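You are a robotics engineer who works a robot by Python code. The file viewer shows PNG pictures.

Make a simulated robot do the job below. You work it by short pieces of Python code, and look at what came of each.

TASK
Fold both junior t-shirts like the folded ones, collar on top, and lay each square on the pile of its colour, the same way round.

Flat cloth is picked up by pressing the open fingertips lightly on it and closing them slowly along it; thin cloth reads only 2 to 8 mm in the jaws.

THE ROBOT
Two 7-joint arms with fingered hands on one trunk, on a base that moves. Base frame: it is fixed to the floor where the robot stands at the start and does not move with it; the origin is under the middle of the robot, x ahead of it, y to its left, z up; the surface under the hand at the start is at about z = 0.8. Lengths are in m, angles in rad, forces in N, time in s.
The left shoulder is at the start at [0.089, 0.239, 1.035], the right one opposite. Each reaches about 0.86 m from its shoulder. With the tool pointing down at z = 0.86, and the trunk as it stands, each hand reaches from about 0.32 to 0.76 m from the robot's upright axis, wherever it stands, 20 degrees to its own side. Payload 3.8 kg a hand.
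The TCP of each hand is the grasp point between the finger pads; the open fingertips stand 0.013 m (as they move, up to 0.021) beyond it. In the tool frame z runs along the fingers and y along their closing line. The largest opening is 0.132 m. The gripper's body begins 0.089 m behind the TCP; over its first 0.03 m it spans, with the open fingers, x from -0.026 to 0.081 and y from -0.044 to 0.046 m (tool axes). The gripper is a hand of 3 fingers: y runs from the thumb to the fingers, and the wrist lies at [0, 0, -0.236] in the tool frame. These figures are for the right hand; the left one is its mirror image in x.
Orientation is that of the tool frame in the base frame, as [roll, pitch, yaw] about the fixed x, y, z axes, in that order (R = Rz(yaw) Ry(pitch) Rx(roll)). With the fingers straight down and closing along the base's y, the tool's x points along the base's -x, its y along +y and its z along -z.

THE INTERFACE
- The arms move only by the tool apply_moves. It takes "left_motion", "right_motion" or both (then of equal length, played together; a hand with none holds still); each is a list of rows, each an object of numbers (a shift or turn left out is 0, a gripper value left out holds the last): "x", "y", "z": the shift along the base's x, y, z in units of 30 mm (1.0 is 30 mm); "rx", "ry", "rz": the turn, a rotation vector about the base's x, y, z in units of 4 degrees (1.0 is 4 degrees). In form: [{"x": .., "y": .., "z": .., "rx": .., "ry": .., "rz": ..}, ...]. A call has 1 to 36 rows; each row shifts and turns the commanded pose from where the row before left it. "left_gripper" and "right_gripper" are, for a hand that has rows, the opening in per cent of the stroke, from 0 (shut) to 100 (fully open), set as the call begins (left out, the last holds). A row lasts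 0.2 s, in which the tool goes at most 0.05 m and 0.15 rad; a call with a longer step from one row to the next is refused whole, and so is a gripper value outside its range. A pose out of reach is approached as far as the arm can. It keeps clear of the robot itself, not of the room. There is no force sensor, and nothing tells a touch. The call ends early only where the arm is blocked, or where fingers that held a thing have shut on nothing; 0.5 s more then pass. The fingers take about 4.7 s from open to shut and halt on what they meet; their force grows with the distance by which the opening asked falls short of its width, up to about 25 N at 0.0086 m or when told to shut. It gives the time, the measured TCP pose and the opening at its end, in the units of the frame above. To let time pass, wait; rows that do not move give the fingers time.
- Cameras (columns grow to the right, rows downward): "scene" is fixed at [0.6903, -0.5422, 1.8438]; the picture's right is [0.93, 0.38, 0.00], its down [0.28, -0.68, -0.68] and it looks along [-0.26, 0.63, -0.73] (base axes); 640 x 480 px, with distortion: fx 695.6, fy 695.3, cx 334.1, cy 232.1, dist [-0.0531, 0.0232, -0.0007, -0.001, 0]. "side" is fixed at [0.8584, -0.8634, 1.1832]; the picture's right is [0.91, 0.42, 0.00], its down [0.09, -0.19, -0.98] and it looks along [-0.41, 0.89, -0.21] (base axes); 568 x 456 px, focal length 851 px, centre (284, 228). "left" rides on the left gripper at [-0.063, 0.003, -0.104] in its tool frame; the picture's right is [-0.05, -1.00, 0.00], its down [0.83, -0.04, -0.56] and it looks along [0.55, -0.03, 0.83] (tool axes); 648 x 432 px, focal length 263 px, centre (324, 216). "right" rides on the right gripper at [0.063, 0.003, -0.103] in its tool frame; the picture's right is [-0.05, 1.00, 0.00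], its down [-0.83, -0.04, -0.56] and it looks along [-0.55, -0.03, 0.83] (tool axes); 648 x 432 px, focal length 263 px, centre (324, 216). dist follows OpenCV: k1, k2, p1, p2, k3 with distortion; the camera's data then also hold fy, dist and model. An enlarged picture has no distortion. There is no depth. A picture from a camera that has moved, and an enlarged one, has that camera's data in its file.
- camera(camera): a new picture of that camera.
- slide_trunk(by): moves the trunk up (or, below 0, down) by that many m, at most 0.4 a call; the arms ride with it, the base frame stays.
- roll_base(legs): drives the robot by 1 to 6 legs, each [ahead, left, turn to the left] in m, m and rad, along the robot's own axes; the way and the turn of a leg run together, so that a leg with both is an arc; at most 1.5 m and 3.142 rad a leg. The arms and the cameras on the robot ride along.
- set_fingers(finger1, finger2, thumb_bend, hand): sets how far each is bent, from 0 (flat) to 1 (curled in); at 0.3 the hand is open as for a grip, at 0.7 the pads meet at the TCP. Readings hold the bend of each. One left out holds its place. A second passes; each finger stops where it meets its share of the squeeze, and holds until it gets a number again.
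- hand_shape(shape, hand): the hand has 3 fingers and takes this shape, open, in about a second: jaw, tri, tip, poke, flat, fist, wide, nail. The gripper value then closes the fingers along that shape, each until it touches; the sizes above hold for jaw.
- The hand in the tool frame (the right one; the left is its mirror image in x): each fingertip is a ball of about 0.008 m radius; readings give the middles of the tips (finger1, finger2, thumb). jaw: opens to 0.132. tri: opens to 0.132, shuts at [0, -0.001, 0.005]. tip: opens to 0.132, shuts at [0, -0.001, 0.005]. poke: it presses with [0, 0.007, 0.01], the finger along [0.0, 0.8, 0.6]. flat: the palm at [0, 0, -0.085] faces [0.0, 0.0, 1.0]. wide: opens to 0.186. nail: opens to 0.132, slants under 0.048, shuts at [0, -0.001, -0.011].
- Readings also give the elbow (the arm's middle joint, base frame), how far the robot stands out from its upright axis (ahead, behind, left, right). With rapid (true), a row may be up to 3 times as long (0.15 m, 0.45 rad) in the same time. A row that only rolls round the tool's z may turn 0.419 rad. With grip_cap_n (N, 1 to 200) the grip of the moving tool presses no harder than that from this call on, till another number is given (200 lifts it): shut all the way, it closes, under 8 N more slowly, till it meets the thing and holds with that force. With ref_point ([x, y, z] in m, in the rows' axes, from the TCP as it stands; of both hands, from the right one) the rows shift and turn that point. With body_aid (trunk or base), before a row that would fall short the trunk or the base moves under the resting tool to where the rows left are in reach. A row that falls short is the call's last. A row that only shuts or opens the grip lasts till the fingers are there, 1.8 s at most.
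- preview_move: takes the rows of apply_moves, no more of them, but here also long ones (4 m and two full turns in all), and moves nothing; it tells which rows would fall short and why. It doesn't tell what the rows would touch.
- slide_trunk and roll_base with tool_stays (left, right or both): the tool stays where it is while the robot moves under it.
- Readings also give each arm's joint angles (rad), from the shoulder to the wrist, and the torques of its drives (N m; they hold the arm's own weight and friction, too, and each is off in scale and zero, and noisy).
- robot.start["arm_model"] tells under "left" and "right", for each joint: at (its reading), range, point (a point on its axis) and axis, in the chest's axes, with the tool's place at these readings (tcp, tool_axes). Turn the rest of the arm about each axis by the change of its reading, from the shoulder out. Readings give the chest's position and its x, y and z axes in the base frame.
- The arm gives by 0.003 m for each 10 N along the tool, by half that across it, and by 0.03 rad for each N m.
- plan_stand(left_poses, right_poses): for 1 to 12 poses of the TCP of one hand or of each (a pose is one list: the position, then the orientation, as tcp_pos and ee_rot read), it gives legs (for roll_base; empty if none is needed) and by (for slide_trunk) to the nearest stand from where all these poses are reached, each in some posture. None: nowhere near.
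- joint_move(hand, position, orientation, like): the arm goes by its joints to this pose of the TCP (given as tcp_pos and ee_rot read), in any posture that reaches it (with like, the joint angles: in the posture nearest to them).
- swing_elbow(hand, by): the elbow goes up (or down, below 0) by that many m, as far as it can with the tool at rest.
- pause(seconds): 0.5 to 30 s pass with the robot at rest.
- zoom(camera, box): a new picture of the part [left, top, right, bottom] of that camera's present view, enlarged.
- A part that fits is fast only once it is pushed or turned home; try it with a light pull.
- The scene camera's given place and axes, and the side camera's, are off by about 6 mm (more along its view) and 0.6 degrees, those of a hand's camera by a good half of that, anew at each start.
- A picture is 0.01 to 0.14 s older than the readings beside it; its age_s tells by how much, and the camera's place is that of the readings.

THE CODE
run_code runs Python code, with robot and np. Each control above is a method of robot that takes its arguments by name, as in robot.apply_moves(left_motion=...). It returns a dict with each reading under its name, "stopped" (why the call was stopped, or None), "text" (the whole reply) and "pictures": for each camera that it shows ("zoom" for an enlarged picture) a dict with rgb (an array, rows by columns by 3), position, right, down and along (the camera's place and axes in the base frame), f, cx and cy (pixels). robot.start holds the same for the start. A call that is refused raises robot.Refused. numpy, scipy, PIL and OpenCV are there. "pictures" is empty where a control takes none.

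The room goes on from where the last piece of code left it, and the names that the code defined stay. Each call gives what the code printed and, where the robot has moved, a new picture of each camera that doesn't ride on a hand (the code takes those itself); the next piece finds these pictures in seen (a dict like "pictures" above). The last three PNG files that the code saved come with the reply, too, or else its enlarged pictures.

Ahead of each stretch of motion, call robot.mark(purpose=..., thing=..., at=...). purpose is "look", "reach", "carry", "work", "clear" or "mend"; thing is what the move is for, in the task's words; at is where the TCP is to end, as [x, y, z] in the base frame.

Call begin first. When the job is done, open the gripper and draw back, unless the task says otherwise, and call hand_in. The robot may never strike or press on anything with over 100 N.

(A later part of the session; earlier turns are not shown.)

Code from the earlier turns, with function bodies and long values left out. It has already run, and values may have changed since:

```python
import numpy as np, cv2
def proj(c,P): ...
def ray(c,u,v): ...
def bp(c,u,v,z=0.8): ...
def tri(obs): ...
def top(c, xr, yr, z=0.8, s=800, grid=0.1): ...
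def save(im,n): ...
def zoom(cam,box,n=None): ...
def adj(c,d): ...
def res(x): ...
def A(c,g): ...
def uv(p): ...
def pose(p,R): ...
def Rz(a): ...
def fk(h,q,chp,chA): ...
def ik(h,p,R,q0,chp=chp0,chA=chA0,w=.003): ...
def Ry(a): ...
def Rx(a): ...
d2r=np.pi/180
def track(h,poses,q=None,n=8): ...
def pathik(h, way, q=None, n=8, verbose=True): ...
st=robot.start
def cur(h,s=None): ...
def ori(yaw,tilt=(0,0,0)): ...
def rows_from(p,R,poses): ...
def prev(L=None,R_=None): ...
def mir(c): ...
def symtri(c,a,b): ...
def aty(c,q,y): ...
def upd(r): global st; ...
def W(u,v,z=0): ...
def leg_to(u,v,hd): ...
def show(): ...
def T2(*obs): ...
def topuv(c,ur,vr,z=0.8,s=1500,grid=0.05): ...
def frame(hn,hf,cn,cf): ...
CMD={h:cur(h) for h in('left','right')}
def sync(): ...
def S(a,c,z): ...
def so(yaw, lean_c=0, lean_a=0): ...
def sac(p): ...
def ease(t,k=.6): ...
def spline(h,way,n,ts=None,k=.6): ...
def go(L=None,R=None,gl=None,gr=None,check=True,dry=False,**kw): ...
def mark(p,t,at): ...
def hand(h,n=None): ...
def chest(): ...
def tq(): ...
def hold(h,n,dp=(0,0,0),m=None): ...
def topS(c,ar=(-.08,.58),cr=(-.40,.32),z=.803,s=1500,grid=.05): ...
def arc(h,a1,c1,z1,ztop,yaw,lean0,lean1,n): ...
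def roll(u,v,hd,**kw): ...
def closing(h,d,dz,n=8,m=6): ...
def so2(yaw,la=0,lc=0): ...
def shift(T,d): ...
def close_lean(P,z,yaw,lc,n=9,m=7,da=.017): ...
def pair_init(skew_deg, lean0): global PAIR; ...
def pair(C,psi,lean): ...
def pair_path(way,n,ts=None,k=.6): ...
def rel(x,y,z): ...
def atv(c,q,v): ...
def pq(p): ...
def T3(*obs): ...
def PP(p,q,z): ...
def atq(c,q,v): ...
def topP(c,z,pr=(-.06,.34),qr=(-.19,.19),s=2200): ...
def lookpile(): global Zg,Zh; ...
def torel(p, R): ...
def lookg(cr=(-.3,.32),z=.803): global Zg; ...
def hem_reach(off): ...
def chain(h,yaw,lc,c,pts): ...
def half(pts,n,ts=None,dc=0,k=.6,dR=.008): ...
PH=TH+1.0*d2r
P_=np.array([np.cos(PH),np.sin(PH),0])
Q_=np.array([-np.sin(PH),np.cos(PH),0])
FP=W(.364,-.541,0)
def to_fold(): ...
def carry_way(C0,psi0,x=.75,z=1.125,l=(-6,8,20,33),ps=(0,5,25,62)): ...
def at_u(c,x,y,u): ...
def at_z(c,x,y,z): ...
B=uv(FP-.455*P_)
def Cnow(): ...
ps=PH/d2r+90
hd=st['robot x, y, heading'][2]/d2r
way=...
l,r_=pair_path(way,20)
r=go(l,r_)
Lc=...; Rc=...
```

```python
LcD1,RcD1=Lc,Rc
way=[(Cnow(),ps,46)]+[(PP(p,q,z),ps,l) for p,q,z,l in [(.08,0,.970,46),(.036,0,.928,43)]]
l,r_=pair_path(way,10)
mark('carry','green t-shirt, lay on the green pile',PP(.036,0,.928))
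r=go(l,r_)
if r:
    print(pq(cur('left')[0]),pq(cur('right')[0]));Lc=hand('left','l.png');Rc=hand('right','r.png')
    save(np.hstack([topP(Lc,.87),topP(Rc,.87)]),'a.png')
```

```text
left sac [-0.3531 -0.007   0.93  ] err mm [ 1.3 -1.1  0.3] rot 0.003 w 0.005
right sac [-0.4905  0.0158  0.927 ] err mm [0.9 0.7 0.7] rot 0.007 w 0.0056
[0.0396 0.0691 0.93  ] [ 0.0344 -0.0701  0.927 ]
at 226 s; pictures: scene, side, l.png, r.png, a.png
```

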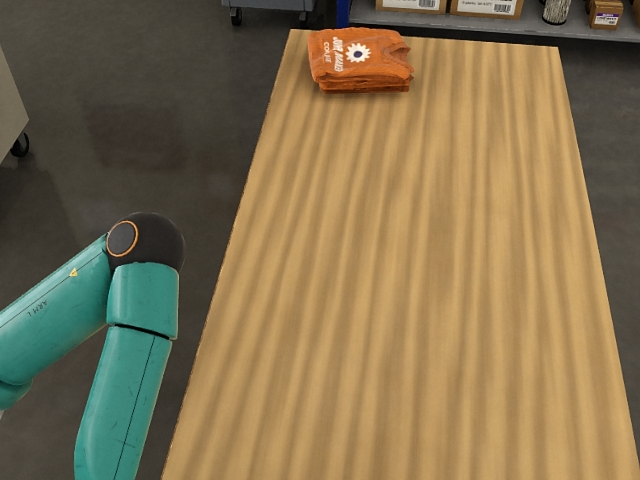

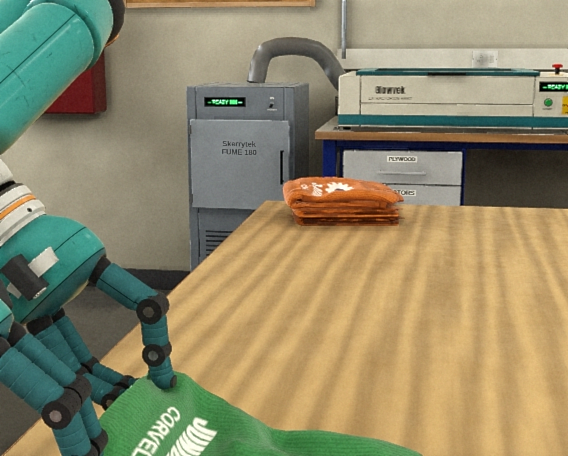

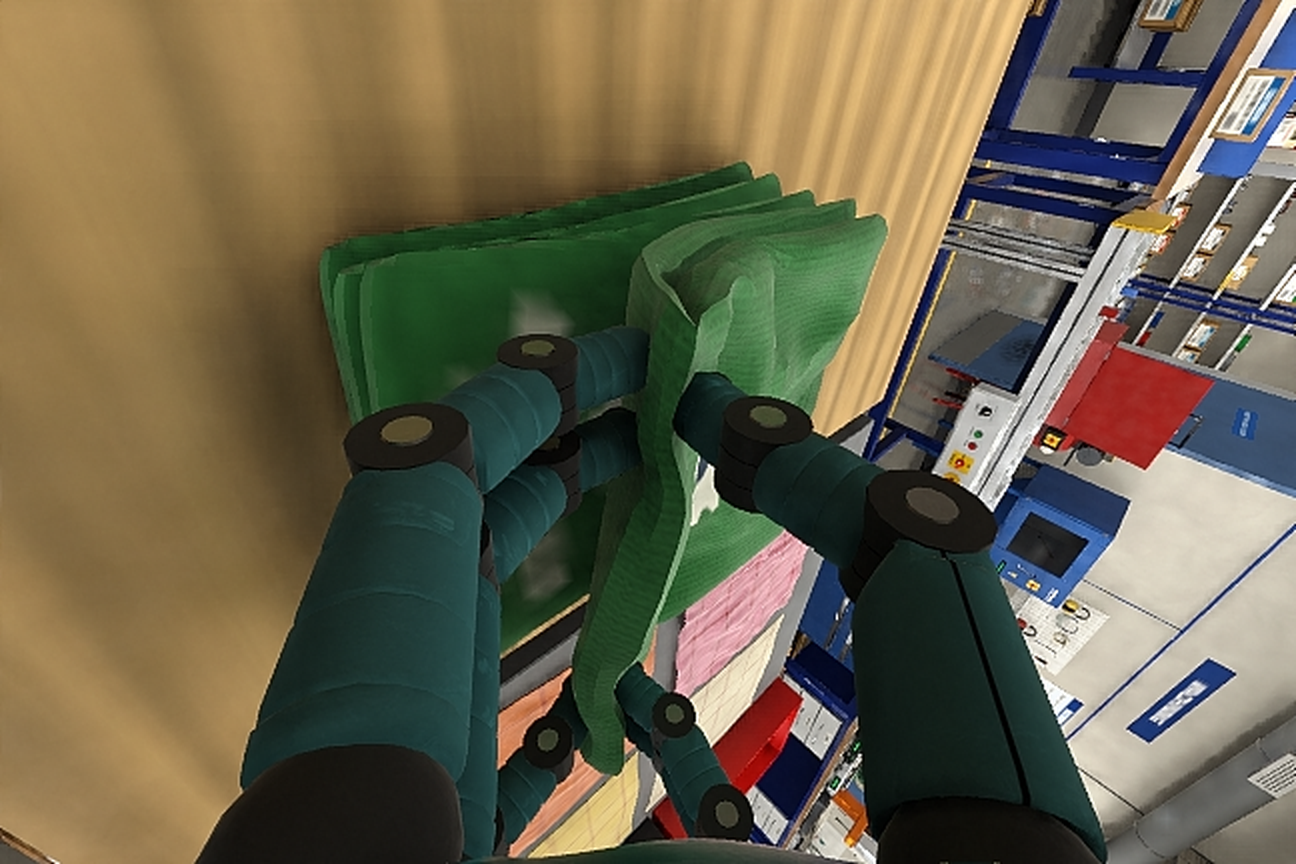

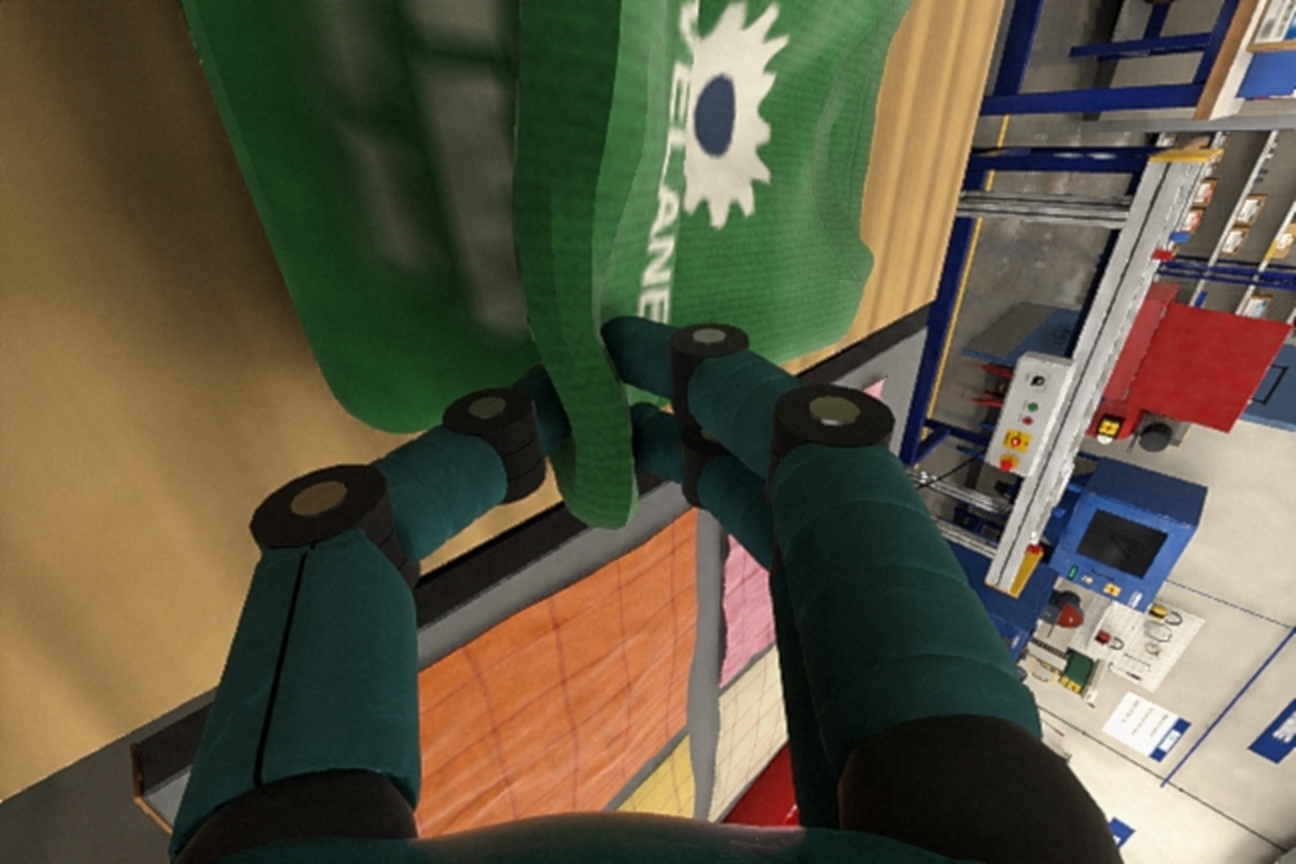

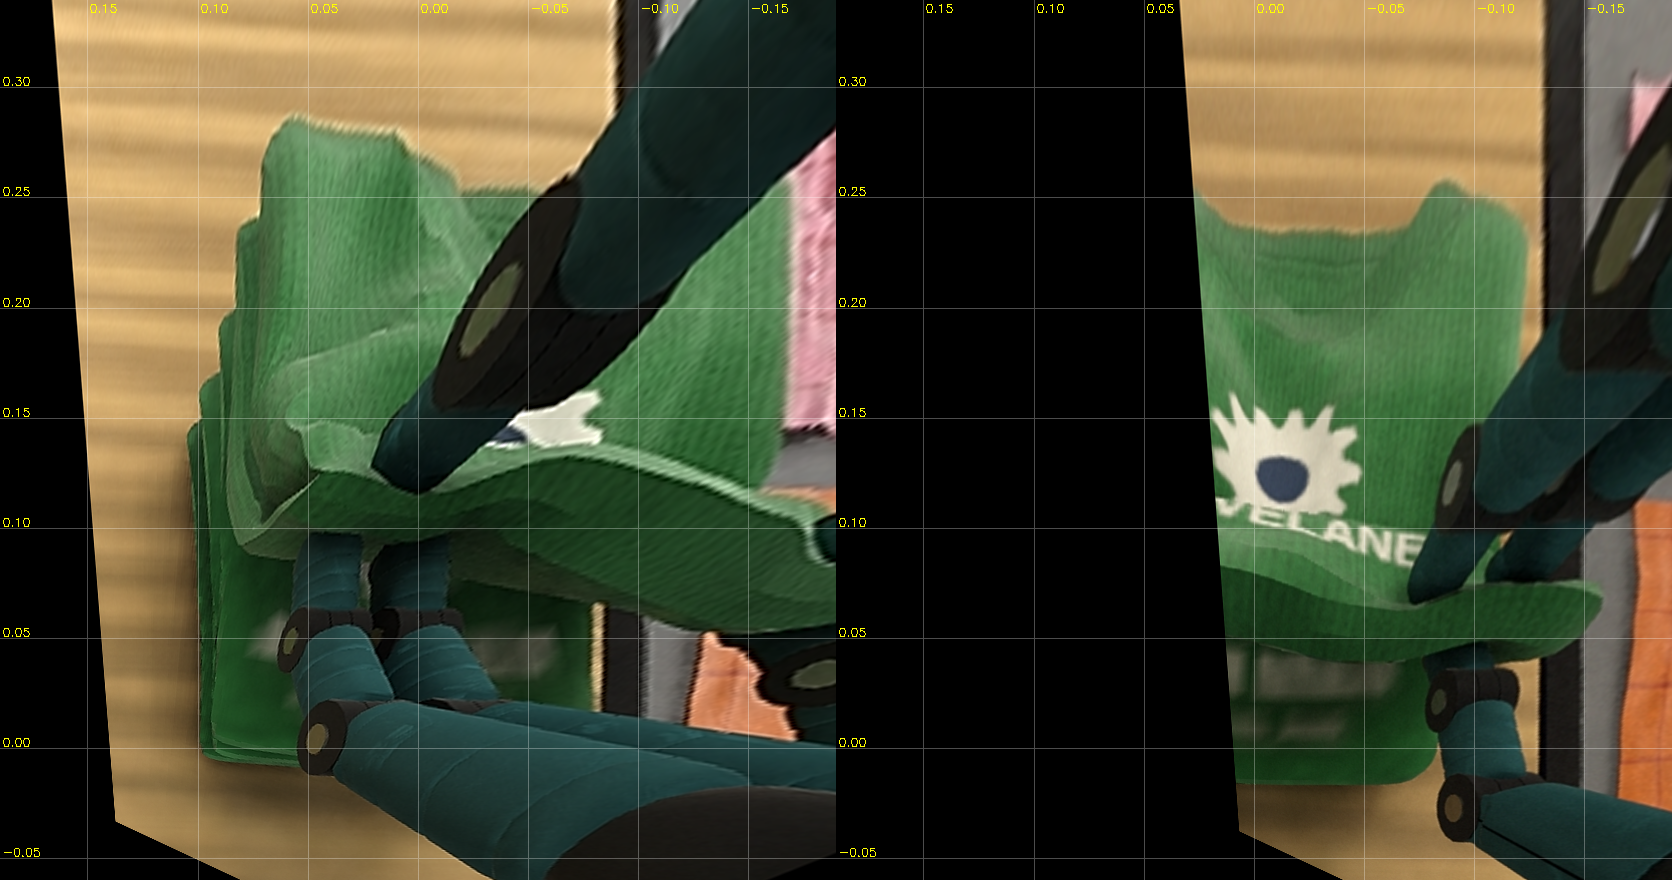

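```python
for n,c,p,zs in [('pile shL',Lc,(808,191),(.845,.853)),('hemL',Lc,(851,200),(.86,.87)),('shL',Lc,(880,216),(.875,.885)),('edgeL',Lc,(700,222),(.865,.875)),('pile cornerL',Lc,(368,266),(.845,.853)),('pile foldL',Lc,(366,390),(.845,.853)),
  ('pile foldR',Rc,(300,330),(.845,.853)),('pile foldR0',Rc,(190,20),(.845,.853)),('pile sideR',Rc,(430,428),(.845,.853)),('shR',Rc,(845,338),(.875,.885)),('tipR',Rc,(872,258),(.875,.885)),('sideR',Rc,(780,366),(.875,.885)),('logo',Rc,(714,115),(.88,.89))]:
    print(n,[pq(bp(c,p[0]/2,p[1]/2,z)).tolist() for z in zs])
print('logo',T3((Rc,714,115),(Lc,698,455)))
print('pile logo',T3((RcD1,210,82),(LcD1,352,440)))
print('foldL',T3((Lc,668,290),(seen['side'],140*2,378*2)))
```

```text
pile shL [[0.2324, 0.0815, 0.845], [0.219, 0.0842, 0.853]]
hemL [[0.2517, 0.0778, 0.86], [0.2318, 0.0818, 0.87]]
shL [[0.2581, 0.0719, 0.875], [0.2353, 0.0769, 0.885]]
edgeL [[0.1265, 0.0848, 0.865], [0.1149, 0.0885, 0.875]]
pile cornerL [[0.0122, 0.0845, 0.845], [0.0099, 0.0871, 0.853]]
pile foldL [[0.0023, 0.0483, 0.845], [0.0006, 0.0527, 0.853]]
pile foldR [[-0.0141, -0.0559, 0.845], [-0.0152, -0.0538, 0.853]]
pile foldR0 [[-0.0118, 0.0091, 0.845], [-0.013, 0.008, 0.853]]
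pile sideR [[0.0105, -0.0963, 0.845], [0.0082, -0.0921, 0.853]]
shR [[0.227, -0.1204, 0.875], [0.2069, -0.1123, 0.885]]
tipR [[0.2439, -0.0808, 0.875], [0.2225, -0.0757, 0.885]]
sideR [[0.1658, -0.1169, 0.875], [0.1504, -0.109, 0.885]]
logo [[0.1097, -0.0123, 0.88], [0.0981, -0.0124, 0.89]]
logo (array([ 0.1155, -0.012 ,  0.881 ]), [[7.2, -0.9], [-5.0, -0.3]])
pile logo (array([0.104 , 0.0021, 0.8639]), [[9.5, -0.5], [-6.0, 1.9]])
foldL (array([0.0286, 0.0961, 0.9323]), [[-24.0, 11.8], [10.1, -7.6]])
at 226 s; pictures: none, as the robot has not moved
```

```python
LcD2,RcD2=Lc,Rc
way=[(Cnow(),ps,43),(PP(.021,.005,.911),ps+2.5,41),(PP(.009,.007,.891),ps+3.5,38)]
l,r_=pair_path(way,7)
mark('carry','green t-shirt, lay on the green pile',PP(.009,.007,.891))
r=go(l,r_)
if r:
    print(pq(cur('left')[0]),pq(cur('right')[0]));Lc=hand('left','l.png');Rc=hand('right','r.png');tq()
    save(np.hstack([topP(Lc,.882),topP(Rc,.882)]),'a.png')
```

```text
left sac [-0.3526 -0.0394  0.8932] err mm [ 0.8 -1.3  0.7] rot 0.006 w 0.005
right sac [-0.4888 -0.0084  0.8907] err mm [0.6 0.1 1.2] rot 0.005 w 0.0057
[0.0079 0.0761 0.8932] [ 0.0111 -0.0636  0.8907]
  tq [11.15, 3.79, 3.48, -1.27, -0.09, 0.89, -0.18] [11.18, 3.53, 3.91, -0.97, 0.0, 0.51, -0.1]
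  tips [[-0.0114, 0.0089, 0.0039], [0.0115, 0.0096, 0.0051], [-0.0002, -0.0092, 0.0024]] [[0.0125, 0.0003, 0.0044], [-0.0119, 0.0016, 0.0041], [-0.0006, -0.0186, 0.0037]]
at 228 s; pictures: scene, side, l.png, r.png, a.png
```

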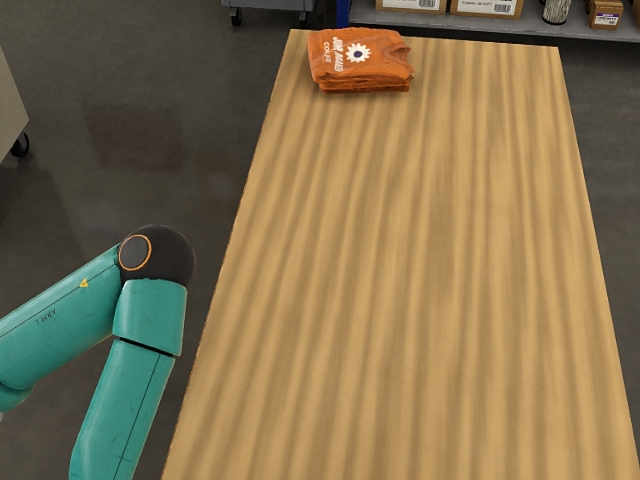

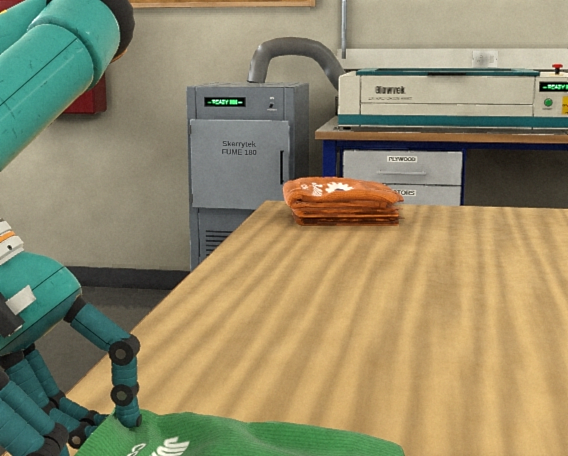

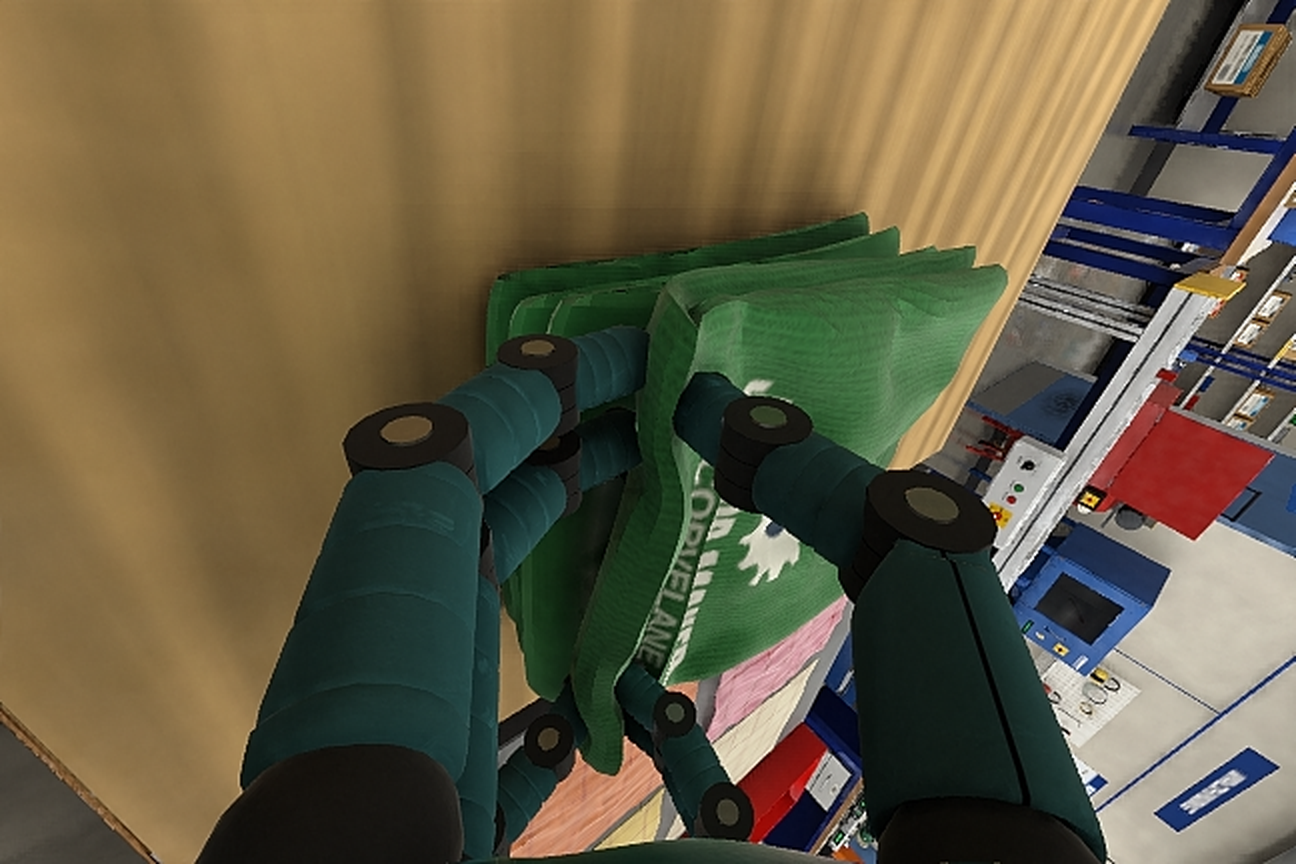

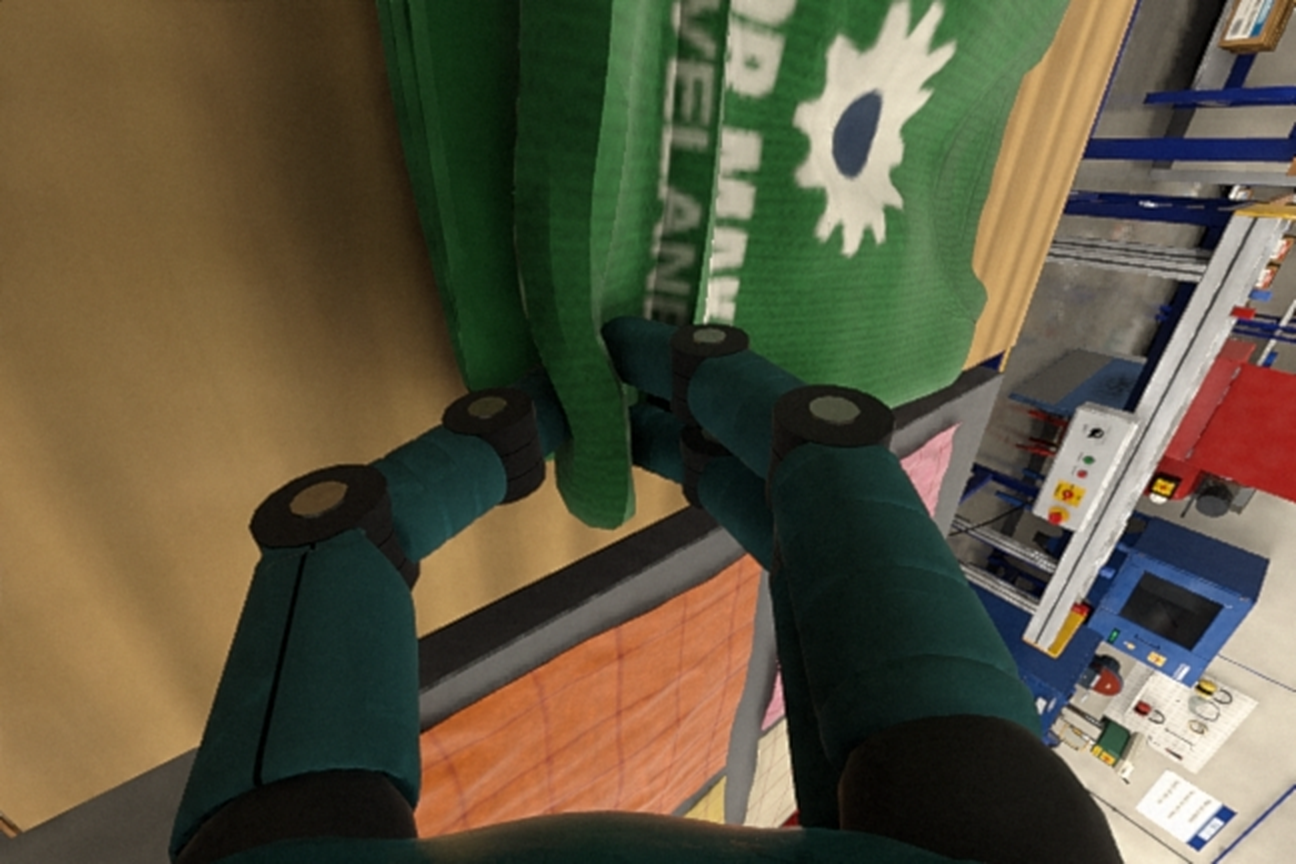

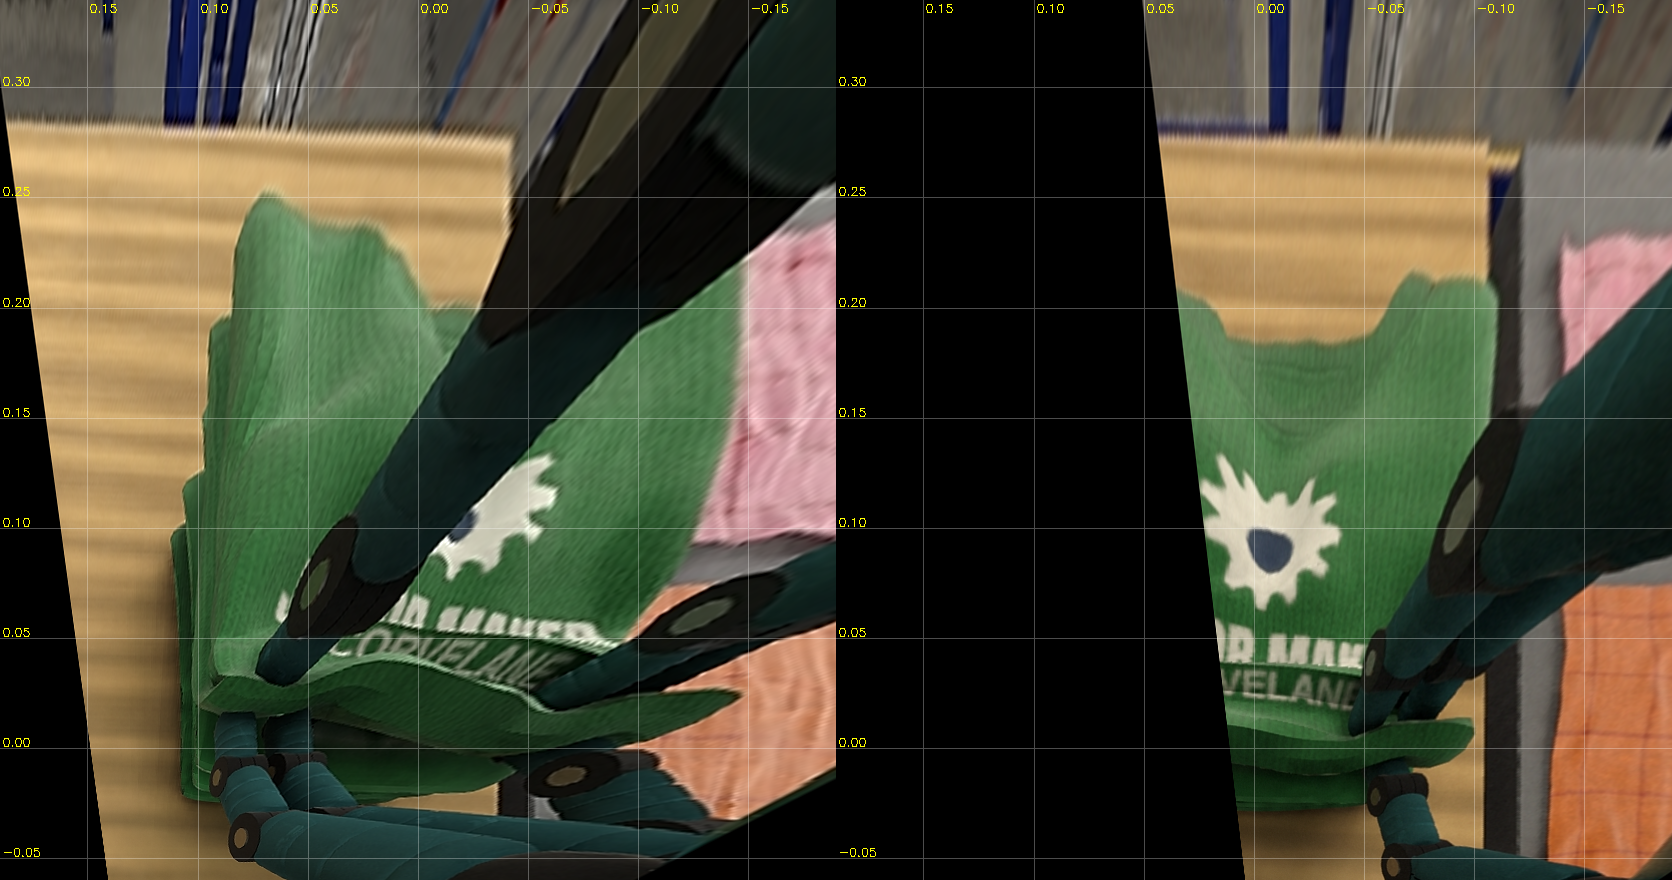

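```python
LcD3,RcD3=Lc,Rc
print('logo',T3((Rc,857,133),(Lc,778,527)))
print('shR',T3((Rc,962,375),(Lc,840,597)))
print('shL',T3((Lc,1003,268),(seen['side'],403*2,446*2)))
for n,c,p,zs in [('pile shL',Lc,(933,247),(.845,.853)),('pile2 shL',Lc,(896,228),(.826,.834)),('pile1 shL',Lc,(864,213),(.805,.812)),('hemL',Lc,(973,247),(.86,.87)),('shL',Lc,(1003,268),(.875,.885)),('pile cornerL',Lc,(562,302),(.845,.853)),
  ('shR',Rc,(962,375),(.875,.885)),('tipR',Rc,(987,295),(.875,.885)),('sideR',Rc,(893,406),(.875,.885))]:
    print(n,[pq(bp(c,p[0]/2,p[1]/2,z)).tolist() for z in zs])
```

```text
logo (array([ 0.087 , -0.0065,  0.8874]), [[6.0, -0.6], [-3.6, -0.8]])
shR (array([ 0.1595, -0.0886,  0.9004]), [[-0.5, -0.1], [0.3, 0.1]])
shL (array([0.2291, 0.0826, 0.8857]), [[2.8, -0.5], [-1.1, 2.7]])
pile shL [[0.2382, 0.0804, 0.845], [0.2193, 0.0841, 0.853]]
pile2 shL [[0.2302, 0.0861, 0.826], [0.2141, 0.089, 0.834]]
pile1 shL [[0.2306, 0.0891, 0.805], [0.2183, 0.0912, 0.812]]
hemL [[0.2491, 0.0834, 0.86], [0.2212, 0.0884, 0.87]]
shL [[0.2576, 0.0759, 0.875], [0.2244, 0.0825, 0.885]]
pile cornerL [[0.0142, 0.0844, 0.845], [0.0094, 0.0879, 0.853]]
shR [[0.2336, -0.1158, 0.875], [0.2049, -0.1053, 0.885]]
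tipR [[0.2343, -0.074, 0.875], [0.2056, -0.0676, 0.885]]
sideR [[0.1646, -0.1133, 0.875], [0.1428, -0.103, 0.885]]
at 228 s; pictures: none, as the robot has not moved
```

```python
way=[(Cnow(),ps+3.5,38),(PP(.003,.007,.896),ps+3.5,28),(PP(-.019,.006,.899),ps+3,17),(PP(-.052,.005,.906),ps+2,9)]
l,r_=pair_path(way,14,ts=[.4,.7,1])
mark('clear','green t-shirt',PP(-.052,.005,.906))
r=go(l,r_,28,28)
if r:
    print(pq(cur('left')[0]),pq(cur('right')[0]));Lc=hand('left','l.png');Rc=hand('right','r.png')
    save(np.hstack([topP(Lc,.882),topP(Rc,.882)]),'a.png')
```

```text
left sac [-0.3657 -0.0977  0.9062] err mm [-0.3 -0.8  0.3] rot 0.002 w 0.0384
right sac [-0.5043 -0.0706  0.907 ] err mm [-0.  -0.8  0.9] rot 0.003 w 0.0371
[-0.0518  0.0749  0.9062] [-0.053  -0.0663  0.907 ]
at 231 s; pictures: scene, side, l.png, r.png, a.png
```

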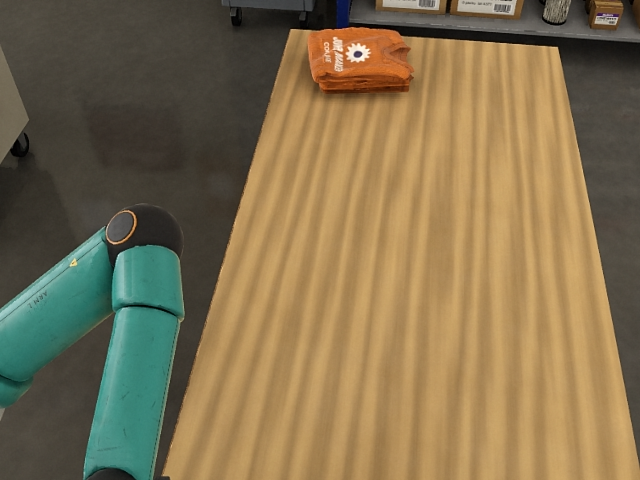

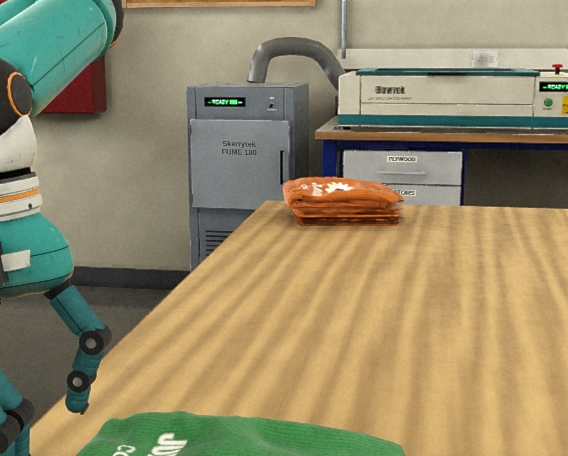

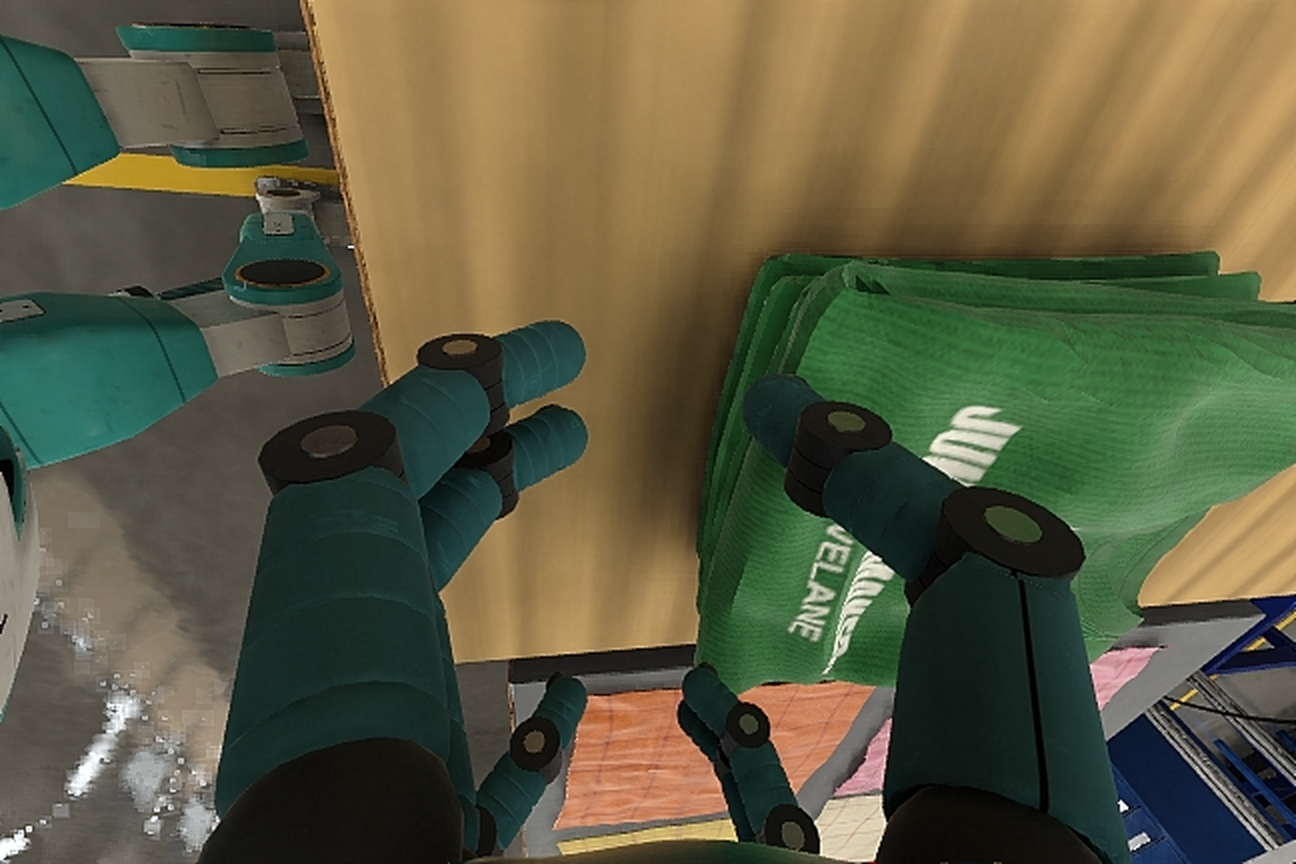

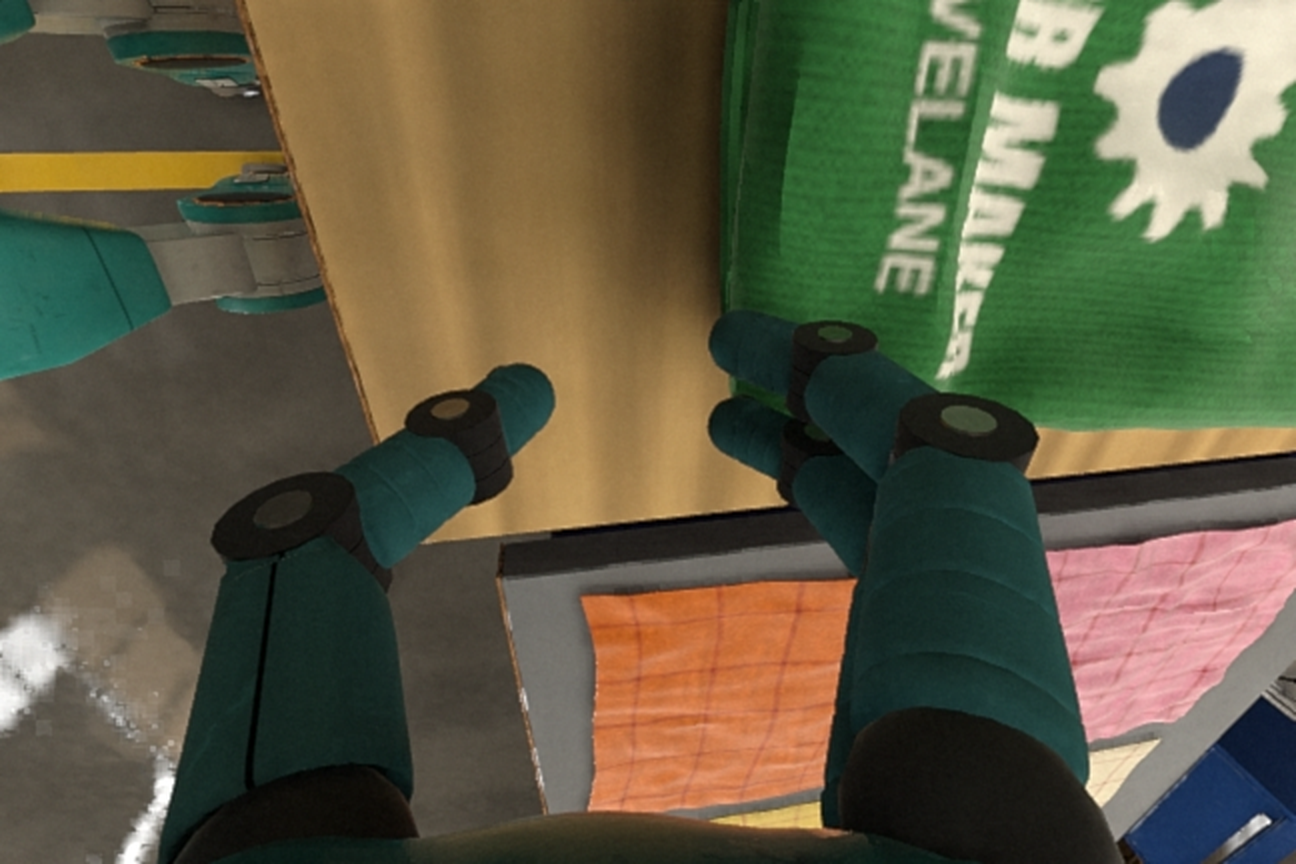

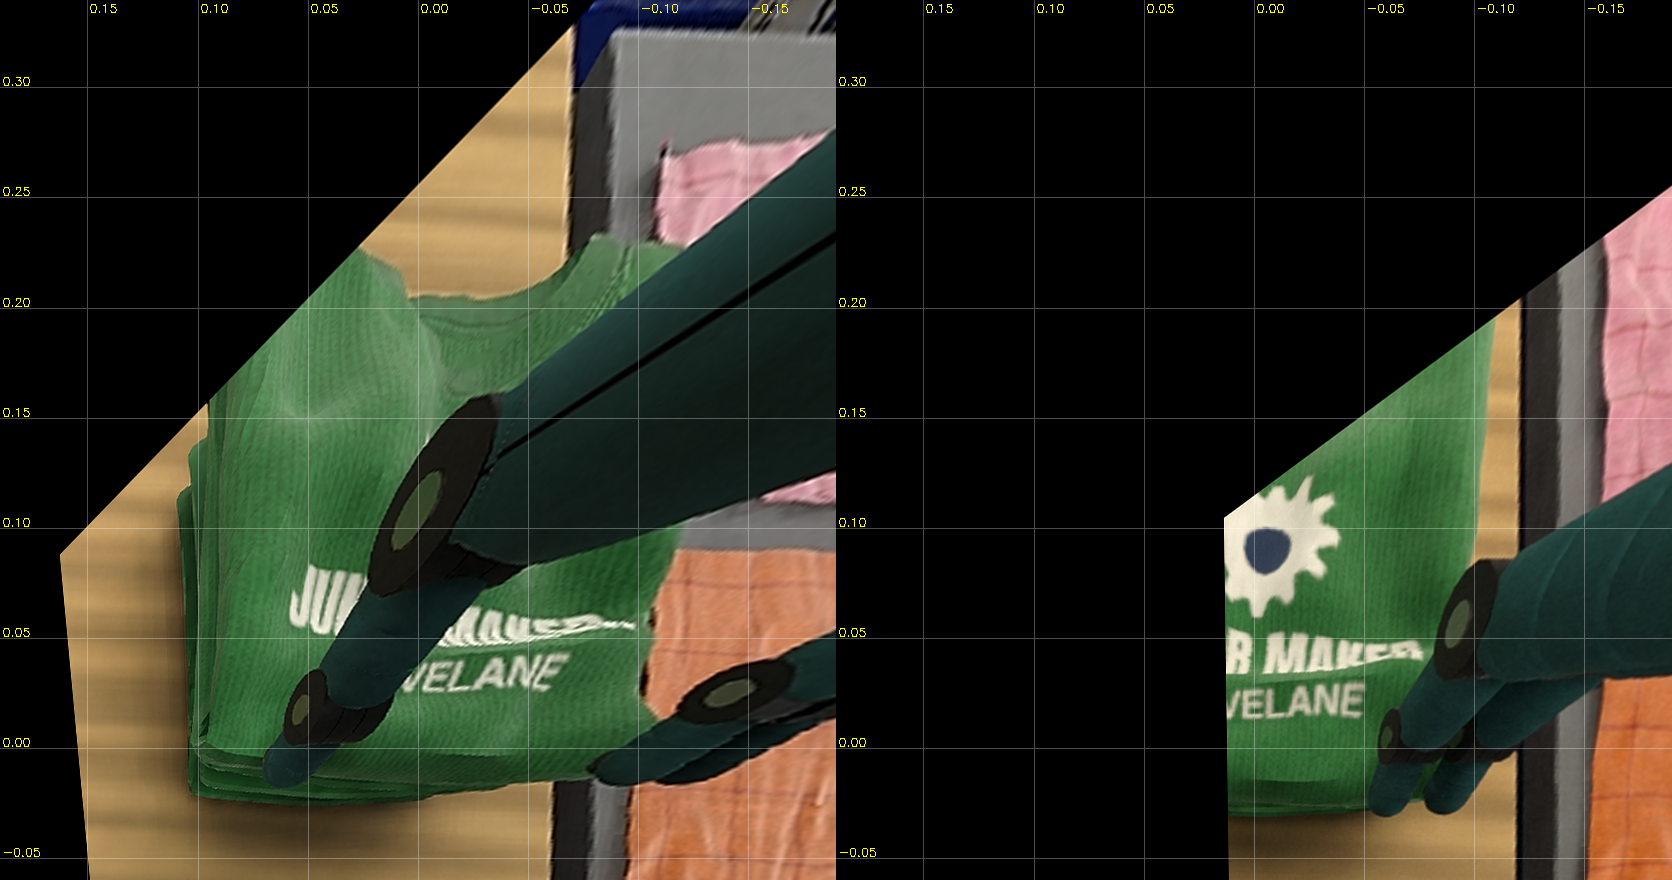

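```python
def hp(h,p,q,z,lean):
    d=pair(PP(p,0,z),ps,lean)[h];pos=d[0]+Q_*(q-(d[0]-FP)@Q_);return (pos,d[1])
L=spline('left',[hp('left',-.07,.078,.95,10),hp('left',-.06,.09,1.07,27)],12,ts=[.35,1])
R=spline('right',[hp('right',-.07,-.07,.95,10),hp('right',-.06,-.085,1.07,27)],12,ts=[.35,1])
mark('clear','green t-shirt',PP(-.06,.09,1.07))
r=go(L,R,70,70)
if r:
    Lc=hand('left','l.png');Rc=hand('right','r.png');show()
    save(np.hstack([topP(Lc,.882),topP(Rc,.882)]),'a.png')
```

```text
left sac [-0.353  -0.1059  1.0715] err mm [-0.  -1.1  0.6] rot 0.005 w 0.0909
right sac [-0.5243 -0.0771  1.0688] err mm [-0.4  0.2 -0.3] rot 0.002 w 0.0911
t 234.8 base uv [-0.0866 -0.5663] hd 0.9 chest [0.1112, -0.556, 1.0422]
left uv [ 0.3052 -0.4531  1.0715] w 0.0909 q [2.67, 1.253, -1.251, 2.258, -1.237, 1.637, 1.609] tips [[-0.0119, 0.0539, 0.0059], [0.0121, 0.0541, 0.0047], [-0.0006, -0.0551, 0.004]]
right uv [ 0.3021 -0.6268  1.0688] w 0.0911 q [2.683, 1.129, -1.251, 2.227, -1.253, 1.621, -1.44] tips [[0.0119, 0.0535, 0.0055], [-0.0127, 0.0539, 0.0051], [0.0002, -0.0551, 0.004]]
at 235 s; pictures: scene, side, l.png, r.png, a.png
```

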